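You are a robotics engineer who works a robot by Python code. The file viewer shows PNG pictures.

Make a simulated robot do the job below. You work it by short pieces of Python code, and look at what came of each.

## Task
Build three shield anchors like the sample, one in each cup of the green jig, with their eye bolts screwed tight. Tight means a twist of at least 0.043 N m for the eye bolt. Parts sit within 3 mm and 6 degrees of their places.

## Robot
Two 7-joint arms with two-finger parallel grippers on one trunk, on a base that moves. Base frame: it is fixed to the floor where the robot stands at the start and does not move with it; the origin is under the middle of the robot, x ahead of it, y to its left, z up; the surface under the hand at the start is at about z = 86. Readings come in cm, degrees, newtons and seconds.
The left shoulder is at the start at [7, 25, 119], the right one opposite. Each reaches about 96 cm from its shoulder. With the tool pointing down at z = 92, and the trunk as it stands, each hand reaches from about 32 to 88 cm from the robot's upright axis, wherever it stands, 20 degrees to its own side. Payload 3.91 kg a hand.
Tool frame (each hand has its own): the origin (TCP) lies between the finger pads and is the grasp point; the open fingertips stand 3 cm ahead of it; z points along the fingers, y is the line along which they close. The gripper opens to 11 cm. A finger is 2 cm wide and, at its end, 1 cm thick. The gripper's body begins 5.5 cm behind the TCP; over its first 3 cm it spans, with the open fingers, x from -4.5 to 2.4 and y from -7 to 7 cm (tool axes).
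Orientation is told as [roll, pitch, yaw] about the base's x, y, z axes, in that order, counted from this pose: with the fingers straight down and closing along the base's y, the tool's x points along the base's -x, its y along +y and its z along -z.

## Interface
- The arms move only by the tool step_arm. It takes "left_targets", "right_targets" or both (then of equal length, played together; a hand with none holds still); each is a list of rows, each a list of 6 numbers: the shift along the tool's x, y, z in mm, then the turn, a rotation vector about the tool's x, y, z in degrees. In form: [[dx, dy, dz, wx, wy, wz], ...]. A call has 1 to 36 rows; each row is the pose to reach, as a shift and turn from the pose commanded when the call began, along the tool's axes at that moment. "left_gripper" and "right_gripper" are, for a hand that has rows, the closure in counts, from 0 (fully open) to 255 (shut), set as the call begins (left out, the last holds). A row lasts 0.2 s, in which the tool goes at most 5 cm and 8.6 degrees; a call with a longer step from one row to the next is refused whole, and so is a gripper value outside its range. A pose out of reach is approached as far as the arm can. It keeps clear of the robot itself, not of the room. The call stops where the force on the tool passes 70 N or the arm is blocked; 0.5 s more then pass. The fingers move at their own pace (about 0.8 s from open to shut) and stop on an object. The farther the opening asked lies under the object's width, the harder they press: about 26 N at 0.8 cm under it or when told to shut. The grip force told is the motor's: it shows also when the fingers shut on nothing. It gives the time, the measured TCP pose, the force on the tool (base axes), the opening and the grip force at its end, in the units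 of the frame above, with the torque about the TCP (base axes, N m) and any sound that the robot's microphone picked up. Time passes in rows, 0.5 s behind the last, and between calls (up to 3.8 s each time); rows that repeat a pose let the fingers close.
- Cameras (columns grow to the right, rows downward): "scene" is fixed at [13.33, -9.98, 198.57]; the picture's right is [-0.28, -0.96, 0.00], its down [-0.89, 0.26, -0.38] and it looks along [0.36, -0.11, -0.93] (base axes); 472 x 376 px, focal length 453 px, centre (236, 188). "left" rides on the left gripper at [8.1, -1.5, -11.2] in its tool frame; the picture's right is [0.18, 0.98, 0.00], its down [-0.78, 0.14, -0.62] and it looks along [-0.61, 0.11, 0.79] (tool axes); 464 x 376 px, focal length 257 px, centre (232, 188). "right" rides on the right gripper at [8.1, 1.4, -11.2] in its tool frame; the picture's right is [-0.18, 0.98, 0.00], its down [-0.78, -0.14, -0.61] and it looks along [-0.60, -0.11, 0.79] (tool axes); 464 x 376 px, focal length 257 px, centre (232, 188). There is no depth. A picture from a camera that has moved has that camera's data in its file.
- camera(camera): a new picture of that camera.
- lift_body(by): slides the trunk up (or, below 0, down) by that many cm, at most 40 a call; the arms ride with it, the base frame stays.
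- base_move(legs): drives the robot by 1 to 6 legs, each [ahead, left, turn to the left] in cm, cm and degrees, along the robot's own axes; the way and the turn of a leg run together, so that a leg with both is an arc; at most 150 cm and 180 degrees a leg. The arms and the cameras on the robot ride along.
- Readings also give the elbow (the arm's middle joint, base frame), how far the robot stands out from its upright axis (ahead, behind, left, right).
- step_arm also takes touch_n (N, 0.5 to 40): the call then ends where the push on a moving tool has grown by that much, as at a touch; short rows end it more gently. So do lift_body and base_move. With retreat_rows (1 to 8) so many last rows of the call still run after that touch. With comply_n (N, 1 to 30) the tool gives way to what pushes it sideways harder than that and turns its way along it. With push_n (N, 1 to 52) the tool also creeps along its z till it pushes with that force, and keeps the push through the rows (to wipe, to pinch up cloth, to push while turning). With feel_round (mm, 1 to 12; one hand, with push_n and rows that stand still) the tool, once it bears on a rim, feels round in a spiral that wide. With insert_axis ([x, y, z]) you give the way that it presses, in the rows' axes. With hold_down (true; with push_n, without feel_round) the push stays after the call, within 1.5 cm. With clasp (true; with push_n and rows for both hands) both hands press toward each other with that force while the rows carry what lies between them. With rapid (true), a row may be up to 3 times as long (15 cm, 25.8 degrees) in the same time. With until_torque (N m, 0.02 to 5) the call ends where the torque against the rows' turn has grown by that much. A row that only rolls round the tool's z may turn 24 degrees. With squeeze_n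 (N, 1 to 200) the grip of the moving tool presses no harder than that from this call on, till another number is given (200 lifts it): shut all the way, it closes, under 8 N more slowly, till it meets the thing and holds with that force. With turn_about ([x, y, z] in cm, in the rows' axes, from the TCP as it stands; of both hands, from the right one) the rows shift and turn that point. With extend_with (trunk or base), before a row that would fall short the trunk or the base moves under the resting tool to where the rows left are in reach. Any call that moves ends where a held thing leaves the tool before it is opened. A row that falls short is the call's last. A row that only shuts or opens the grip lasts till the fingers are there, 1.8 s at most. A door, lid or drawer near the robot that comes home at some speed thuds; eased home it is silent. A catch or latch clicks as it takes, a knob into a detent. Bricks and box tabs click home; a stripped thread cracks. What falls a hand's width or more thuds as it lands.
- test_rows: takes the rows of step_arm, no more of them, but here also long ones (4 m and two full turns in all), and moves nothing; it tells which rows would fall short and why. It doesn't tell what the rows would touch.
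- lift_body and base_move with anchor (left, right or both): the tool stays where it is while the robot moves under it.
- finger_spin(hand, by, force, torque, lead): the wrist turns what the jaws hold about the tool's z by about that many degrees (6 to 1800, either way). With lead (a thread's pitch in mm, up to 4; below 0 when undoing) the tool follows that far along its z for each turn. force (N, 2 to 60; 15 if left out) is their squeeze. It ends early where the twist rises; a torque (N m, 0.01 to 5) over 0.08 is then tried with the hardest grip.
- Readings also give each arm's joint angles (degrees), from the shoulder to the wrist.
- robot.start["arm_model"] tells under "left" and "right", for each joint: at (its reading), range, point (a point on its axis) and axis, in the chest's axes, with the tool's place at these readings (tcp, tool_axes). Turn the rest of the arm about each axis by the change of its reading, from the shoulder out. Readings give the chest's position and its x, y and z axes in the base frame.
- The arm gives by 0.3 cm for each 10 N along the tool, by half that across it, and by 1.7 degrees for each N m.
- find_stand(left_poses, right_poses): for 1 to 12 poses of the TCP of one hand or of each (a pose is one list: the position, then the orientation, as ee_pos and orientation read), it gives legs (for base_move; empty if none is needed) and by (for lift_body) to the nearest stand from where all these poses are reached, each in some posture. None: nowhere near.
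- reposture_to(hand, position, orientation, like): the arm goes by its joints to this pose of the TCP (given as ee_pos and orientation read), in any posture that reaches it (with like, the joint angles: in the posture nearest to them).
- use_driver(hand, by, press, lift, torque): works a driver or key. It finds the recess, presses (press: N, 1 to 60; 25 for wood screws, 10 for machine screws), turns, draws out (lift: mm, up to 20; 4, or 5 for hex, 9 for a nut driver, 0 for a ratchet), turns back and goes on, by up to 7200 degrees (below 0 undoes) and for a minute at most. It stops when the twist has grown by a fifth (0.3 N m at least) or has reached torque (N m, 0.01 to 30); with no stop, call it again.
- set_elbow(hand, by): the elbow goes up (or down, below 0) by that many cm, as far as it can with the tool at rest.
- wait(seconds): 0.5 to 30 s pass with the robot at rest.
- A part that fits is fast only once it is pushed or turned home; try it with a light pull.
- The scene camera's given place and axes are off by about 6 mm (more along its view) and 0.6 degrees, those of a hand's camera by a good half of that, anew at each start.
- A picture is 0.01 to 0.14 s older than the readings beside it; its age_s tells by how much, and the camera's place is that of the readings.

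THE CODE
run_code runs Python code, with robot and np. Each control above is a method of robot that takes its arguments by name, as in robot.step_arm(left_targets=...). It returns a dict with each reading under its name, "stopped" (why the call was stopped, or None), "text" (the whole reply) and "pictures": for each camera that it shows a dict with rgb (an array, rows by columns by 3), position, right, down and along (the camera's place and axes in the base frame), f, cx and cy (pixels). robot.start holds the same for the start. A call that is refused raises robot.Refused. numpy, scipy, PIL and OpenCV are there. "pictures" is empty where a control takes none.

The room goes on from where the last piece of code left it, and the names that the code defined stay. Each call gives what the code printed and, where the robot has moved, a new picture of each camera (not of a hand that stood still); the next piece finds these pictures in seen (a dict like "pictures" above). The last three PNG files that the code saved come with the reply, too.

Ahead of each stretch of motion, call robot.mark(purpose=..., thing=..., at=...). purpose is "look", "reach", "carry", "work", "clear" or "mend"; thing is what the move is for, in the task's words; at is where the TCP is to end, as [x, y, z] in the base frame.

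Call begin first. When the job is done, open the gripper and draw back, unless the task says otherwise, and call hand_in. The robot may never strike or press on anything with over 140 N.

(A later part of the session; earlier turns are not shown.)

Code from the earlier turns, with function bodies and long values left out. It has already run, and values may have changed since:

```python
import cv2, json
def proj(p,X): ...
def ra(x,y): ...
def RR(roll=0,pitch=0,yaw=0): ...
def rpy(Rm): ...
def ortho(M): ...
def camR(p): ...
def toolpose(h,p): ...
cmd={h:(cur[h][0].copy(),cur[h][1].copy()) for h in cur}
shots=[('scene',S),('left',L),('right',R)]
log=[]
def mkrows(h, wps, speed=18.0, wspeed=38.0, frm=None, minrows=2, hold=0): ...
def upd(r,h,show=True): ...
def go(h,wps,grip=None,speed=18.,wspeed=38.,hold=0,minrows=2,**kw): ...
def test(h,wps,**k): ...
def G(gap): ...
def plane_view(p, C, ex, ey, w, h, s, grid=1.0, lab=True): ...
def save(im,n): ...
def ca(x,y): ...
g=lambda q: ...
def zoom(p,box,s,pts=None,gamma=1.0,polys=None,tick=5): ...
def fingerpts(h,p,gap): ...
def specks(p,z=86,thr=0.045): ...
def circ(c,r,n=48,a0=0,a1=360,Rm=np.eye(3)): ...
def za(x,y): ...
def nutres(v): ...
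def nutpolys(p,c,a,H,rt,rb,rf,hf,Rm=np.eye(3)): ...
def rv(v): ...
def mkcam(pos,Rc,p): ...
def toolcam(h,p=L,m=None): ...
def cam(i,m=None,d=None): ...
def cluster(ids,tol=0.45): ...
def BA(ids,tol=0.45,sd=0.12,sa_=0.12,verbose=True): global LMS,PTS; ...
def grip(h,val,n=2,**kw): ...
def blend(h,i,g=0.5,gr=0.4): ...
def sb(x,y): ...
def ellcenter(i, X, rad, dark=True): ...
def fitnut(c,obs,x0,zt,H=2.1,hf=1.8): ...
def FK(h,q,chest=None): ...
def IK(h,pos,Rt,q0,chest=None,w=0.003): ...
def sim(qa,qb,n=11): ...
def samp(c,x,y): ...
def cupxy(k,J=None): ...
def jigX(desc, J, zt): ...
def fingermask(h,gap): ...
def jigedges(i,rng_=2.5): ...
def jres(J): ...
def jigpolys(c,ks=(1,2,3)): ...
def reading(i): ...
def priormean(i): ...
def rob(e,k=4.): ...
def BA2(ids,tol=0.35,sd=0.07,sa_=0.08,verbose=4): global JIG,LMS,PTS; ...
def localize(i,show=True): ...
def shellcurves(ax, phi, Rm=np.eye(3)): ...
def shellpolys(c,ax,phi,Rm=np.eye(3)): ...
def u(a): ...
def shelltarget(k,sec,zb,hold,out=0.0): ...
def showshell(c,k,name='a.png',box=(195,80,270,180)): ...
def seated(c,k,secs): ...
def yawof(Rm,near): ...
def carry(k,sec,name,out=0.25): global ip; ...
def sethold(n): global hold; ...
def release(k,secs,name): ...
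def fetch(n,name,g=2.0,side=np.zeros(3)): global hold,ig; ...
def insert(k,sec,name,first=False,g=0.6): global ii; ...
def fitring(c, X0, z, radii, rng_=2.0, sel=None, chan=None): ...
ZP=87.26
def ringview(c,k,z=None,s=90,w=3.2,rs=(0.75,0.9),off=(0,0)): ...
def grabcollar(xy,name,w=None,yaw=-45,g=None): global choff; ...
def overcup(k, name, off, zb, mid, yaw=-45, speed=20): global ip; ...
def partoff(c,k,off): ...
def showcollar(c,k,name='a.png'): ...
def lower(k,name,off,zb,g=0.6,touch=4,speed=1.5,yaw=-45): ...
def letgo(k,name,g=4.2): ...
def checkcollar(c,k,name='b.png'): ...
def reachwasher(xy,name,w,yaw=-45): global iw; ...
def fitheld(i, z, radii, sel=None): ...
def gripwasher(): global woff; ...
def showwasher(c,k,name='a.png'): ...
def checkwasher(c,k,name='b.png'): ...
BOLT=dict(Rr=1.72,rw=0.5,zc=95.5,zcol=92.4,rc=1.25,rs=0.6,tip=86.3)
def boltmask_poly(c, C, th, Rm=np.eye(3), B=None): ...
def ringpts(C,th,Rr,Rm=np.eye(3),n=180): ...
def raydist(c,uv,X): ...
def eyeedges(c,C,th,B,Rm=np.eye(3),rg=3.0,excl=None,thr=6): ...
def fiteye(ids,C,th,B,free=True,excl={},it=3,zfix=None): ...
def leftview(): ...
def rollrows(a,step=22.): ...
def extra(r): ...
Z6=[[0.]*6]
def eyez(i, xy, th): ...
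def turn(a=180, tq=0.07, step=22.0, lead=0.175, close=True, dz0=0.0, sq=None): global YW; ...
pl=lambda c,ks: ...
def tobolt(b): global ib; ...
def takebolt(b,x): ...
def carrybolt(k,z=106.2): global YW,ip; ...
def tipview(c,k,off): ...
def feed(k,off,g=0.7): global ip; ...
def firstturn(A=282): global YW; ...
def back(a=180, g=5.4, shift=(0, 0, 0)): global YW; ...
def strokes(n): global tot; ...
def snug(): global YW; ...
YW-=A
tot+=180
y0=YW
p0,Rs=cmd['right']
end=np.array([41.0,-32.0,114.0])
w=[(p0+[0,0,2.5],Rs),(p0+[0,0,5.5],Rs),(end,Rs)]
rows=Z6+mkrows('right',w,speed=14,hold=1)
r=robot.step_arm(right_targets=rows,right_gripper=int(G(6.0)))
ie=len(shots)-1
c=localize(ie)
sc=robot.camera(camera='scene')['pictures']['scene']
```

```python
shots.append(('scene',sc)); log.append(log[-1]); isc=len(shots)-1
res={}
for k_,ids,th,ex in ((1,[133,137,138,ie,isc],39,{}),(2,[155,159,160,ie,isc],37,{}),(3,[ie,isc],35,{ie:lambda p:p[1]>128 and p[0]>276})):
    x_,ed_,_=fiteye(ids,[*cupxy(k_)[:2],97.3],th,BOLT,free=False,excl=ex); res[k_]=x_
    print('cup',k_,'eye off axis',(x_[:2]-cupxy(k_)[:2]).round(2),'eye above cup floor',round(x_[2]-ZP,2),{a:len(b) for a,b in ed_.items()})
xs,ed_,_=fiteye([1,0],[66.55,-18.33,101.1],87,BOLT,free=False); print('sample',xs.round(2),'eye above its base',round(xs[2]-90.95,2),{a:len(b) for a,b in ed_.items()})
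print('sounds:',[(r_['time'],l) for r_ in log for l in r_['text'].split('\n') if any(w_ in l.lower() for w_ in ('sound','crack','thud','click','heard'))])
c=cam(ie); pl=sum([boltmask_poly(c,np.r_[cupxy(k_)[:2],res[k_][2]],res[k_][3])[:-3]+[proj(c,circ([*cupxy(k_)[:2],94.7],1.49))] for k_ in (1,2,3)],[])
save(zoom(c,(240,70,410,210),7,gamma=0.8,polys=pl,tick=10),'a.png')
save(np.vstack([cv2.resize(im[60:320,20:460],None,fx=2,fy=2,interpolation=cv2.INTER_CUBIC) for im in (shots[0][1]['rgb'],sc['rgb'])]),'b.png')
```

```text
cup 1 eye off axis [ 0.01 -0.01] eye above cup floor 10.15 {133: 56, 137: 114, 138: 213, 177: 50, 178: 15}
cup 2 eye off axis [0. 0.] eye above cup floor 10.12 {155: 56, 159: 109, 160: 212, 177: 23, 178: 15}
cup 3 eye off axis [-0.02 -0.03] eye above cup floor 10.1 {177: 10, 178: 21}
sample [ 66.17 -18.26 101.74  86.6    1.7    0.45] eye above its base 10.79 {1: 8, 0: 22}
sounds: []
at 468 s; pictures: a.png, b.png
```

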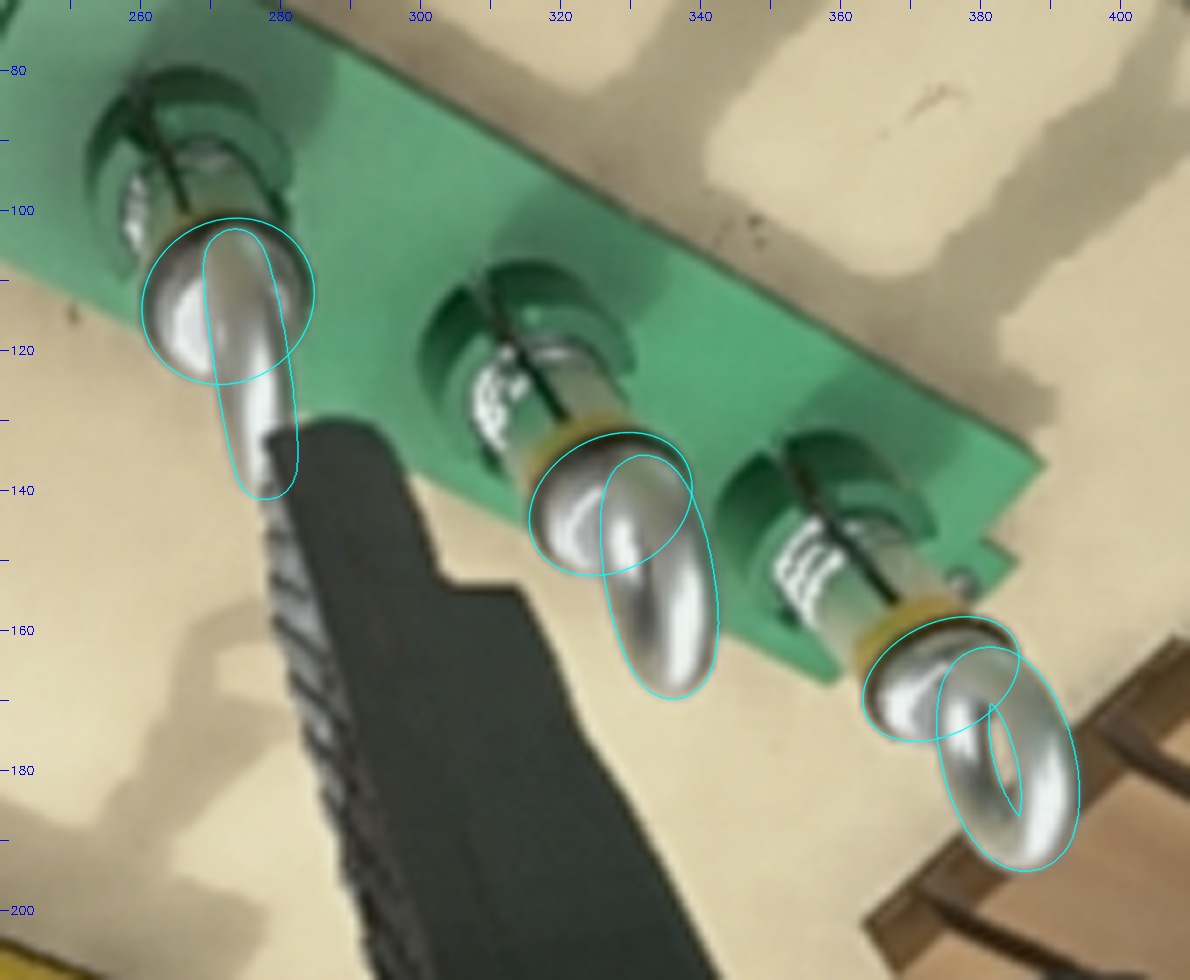

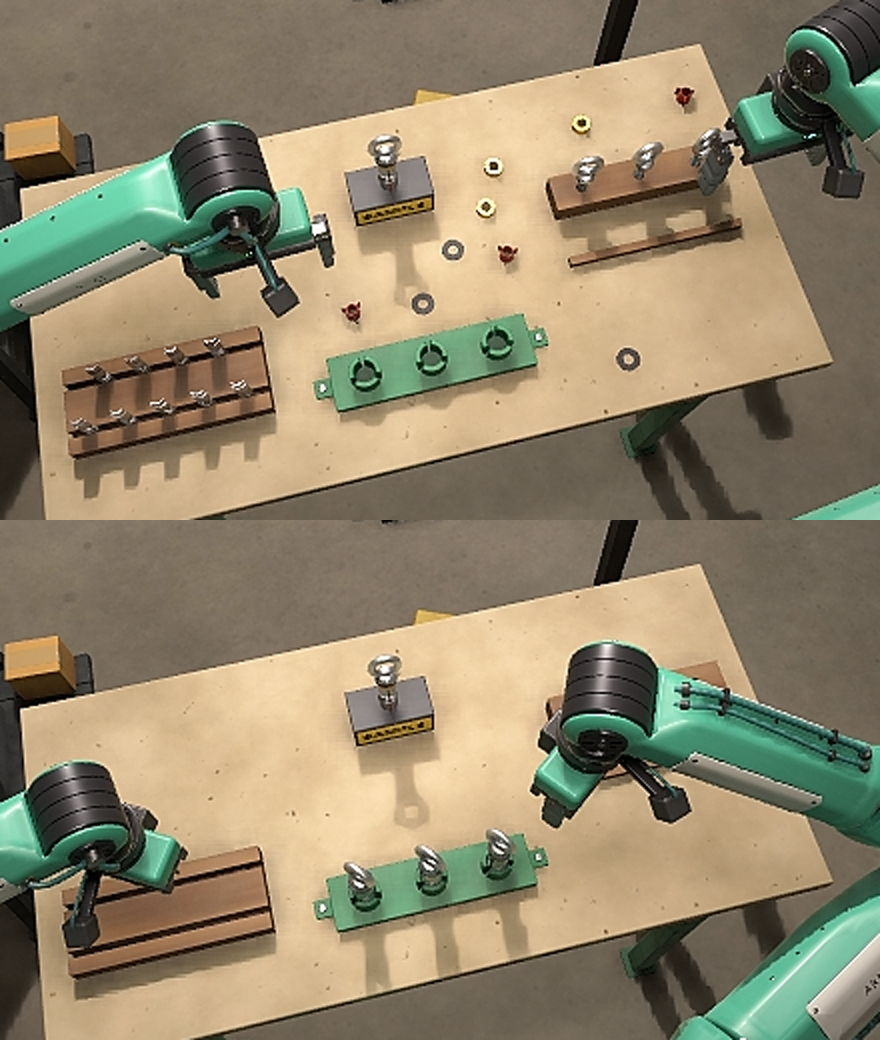

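```python
S=np.array([66.55,-18.33]); zb=90.95; ims=[]
for i,hw,s in ((3,50,6),(1,50,6),(0,20,15),(isc,20,15)):
    c=cam(i); q=proj(c,[*S,98.0]).astype(int); box=(max(q[0]-hw,0),q[1]-hw,max(q[0]-hw,0)+2*hw,q[1]+hw)
    pl=boltmask_poly(c,[*S,zb+10.12],87)[:-2]+[proj(c,circ([*S,zb+7.44],1.49)),proj(c,circ([*S,zb],1.2))]
    ims.append(zoom(c,box,s,gamma=0.8,polys=pl,tick=10))
save(np.vstack([np.hstack(ims[:2]),np.hstack(ims[2:])]),'a.png')
```

```text
at 468 s; pictures: a.png
```

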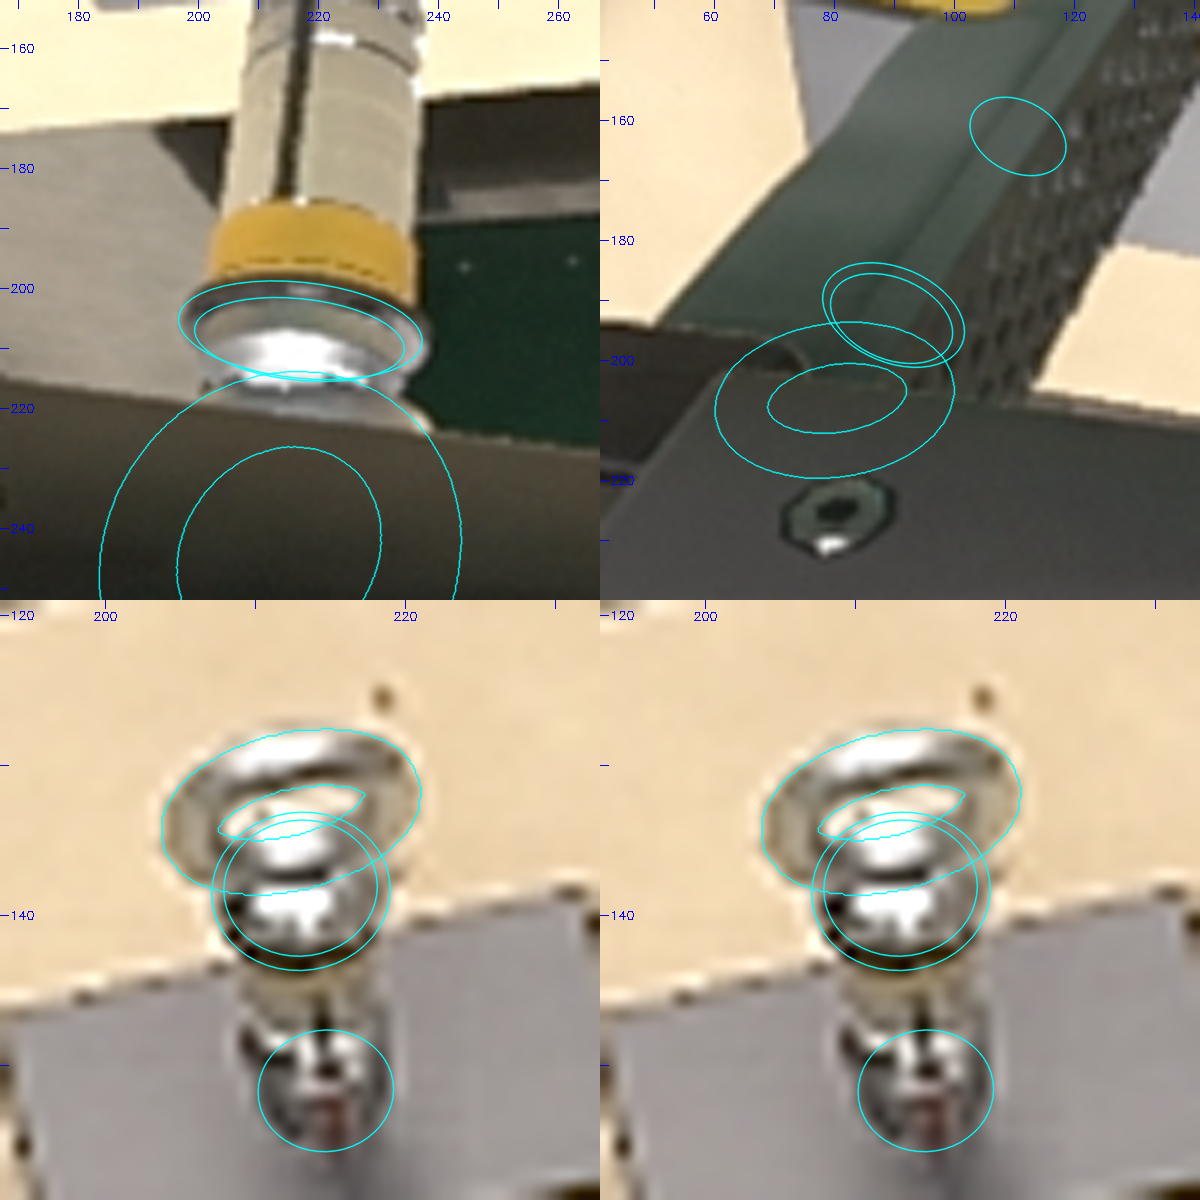

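Request:
hand_in()

```text
Handed in.
```

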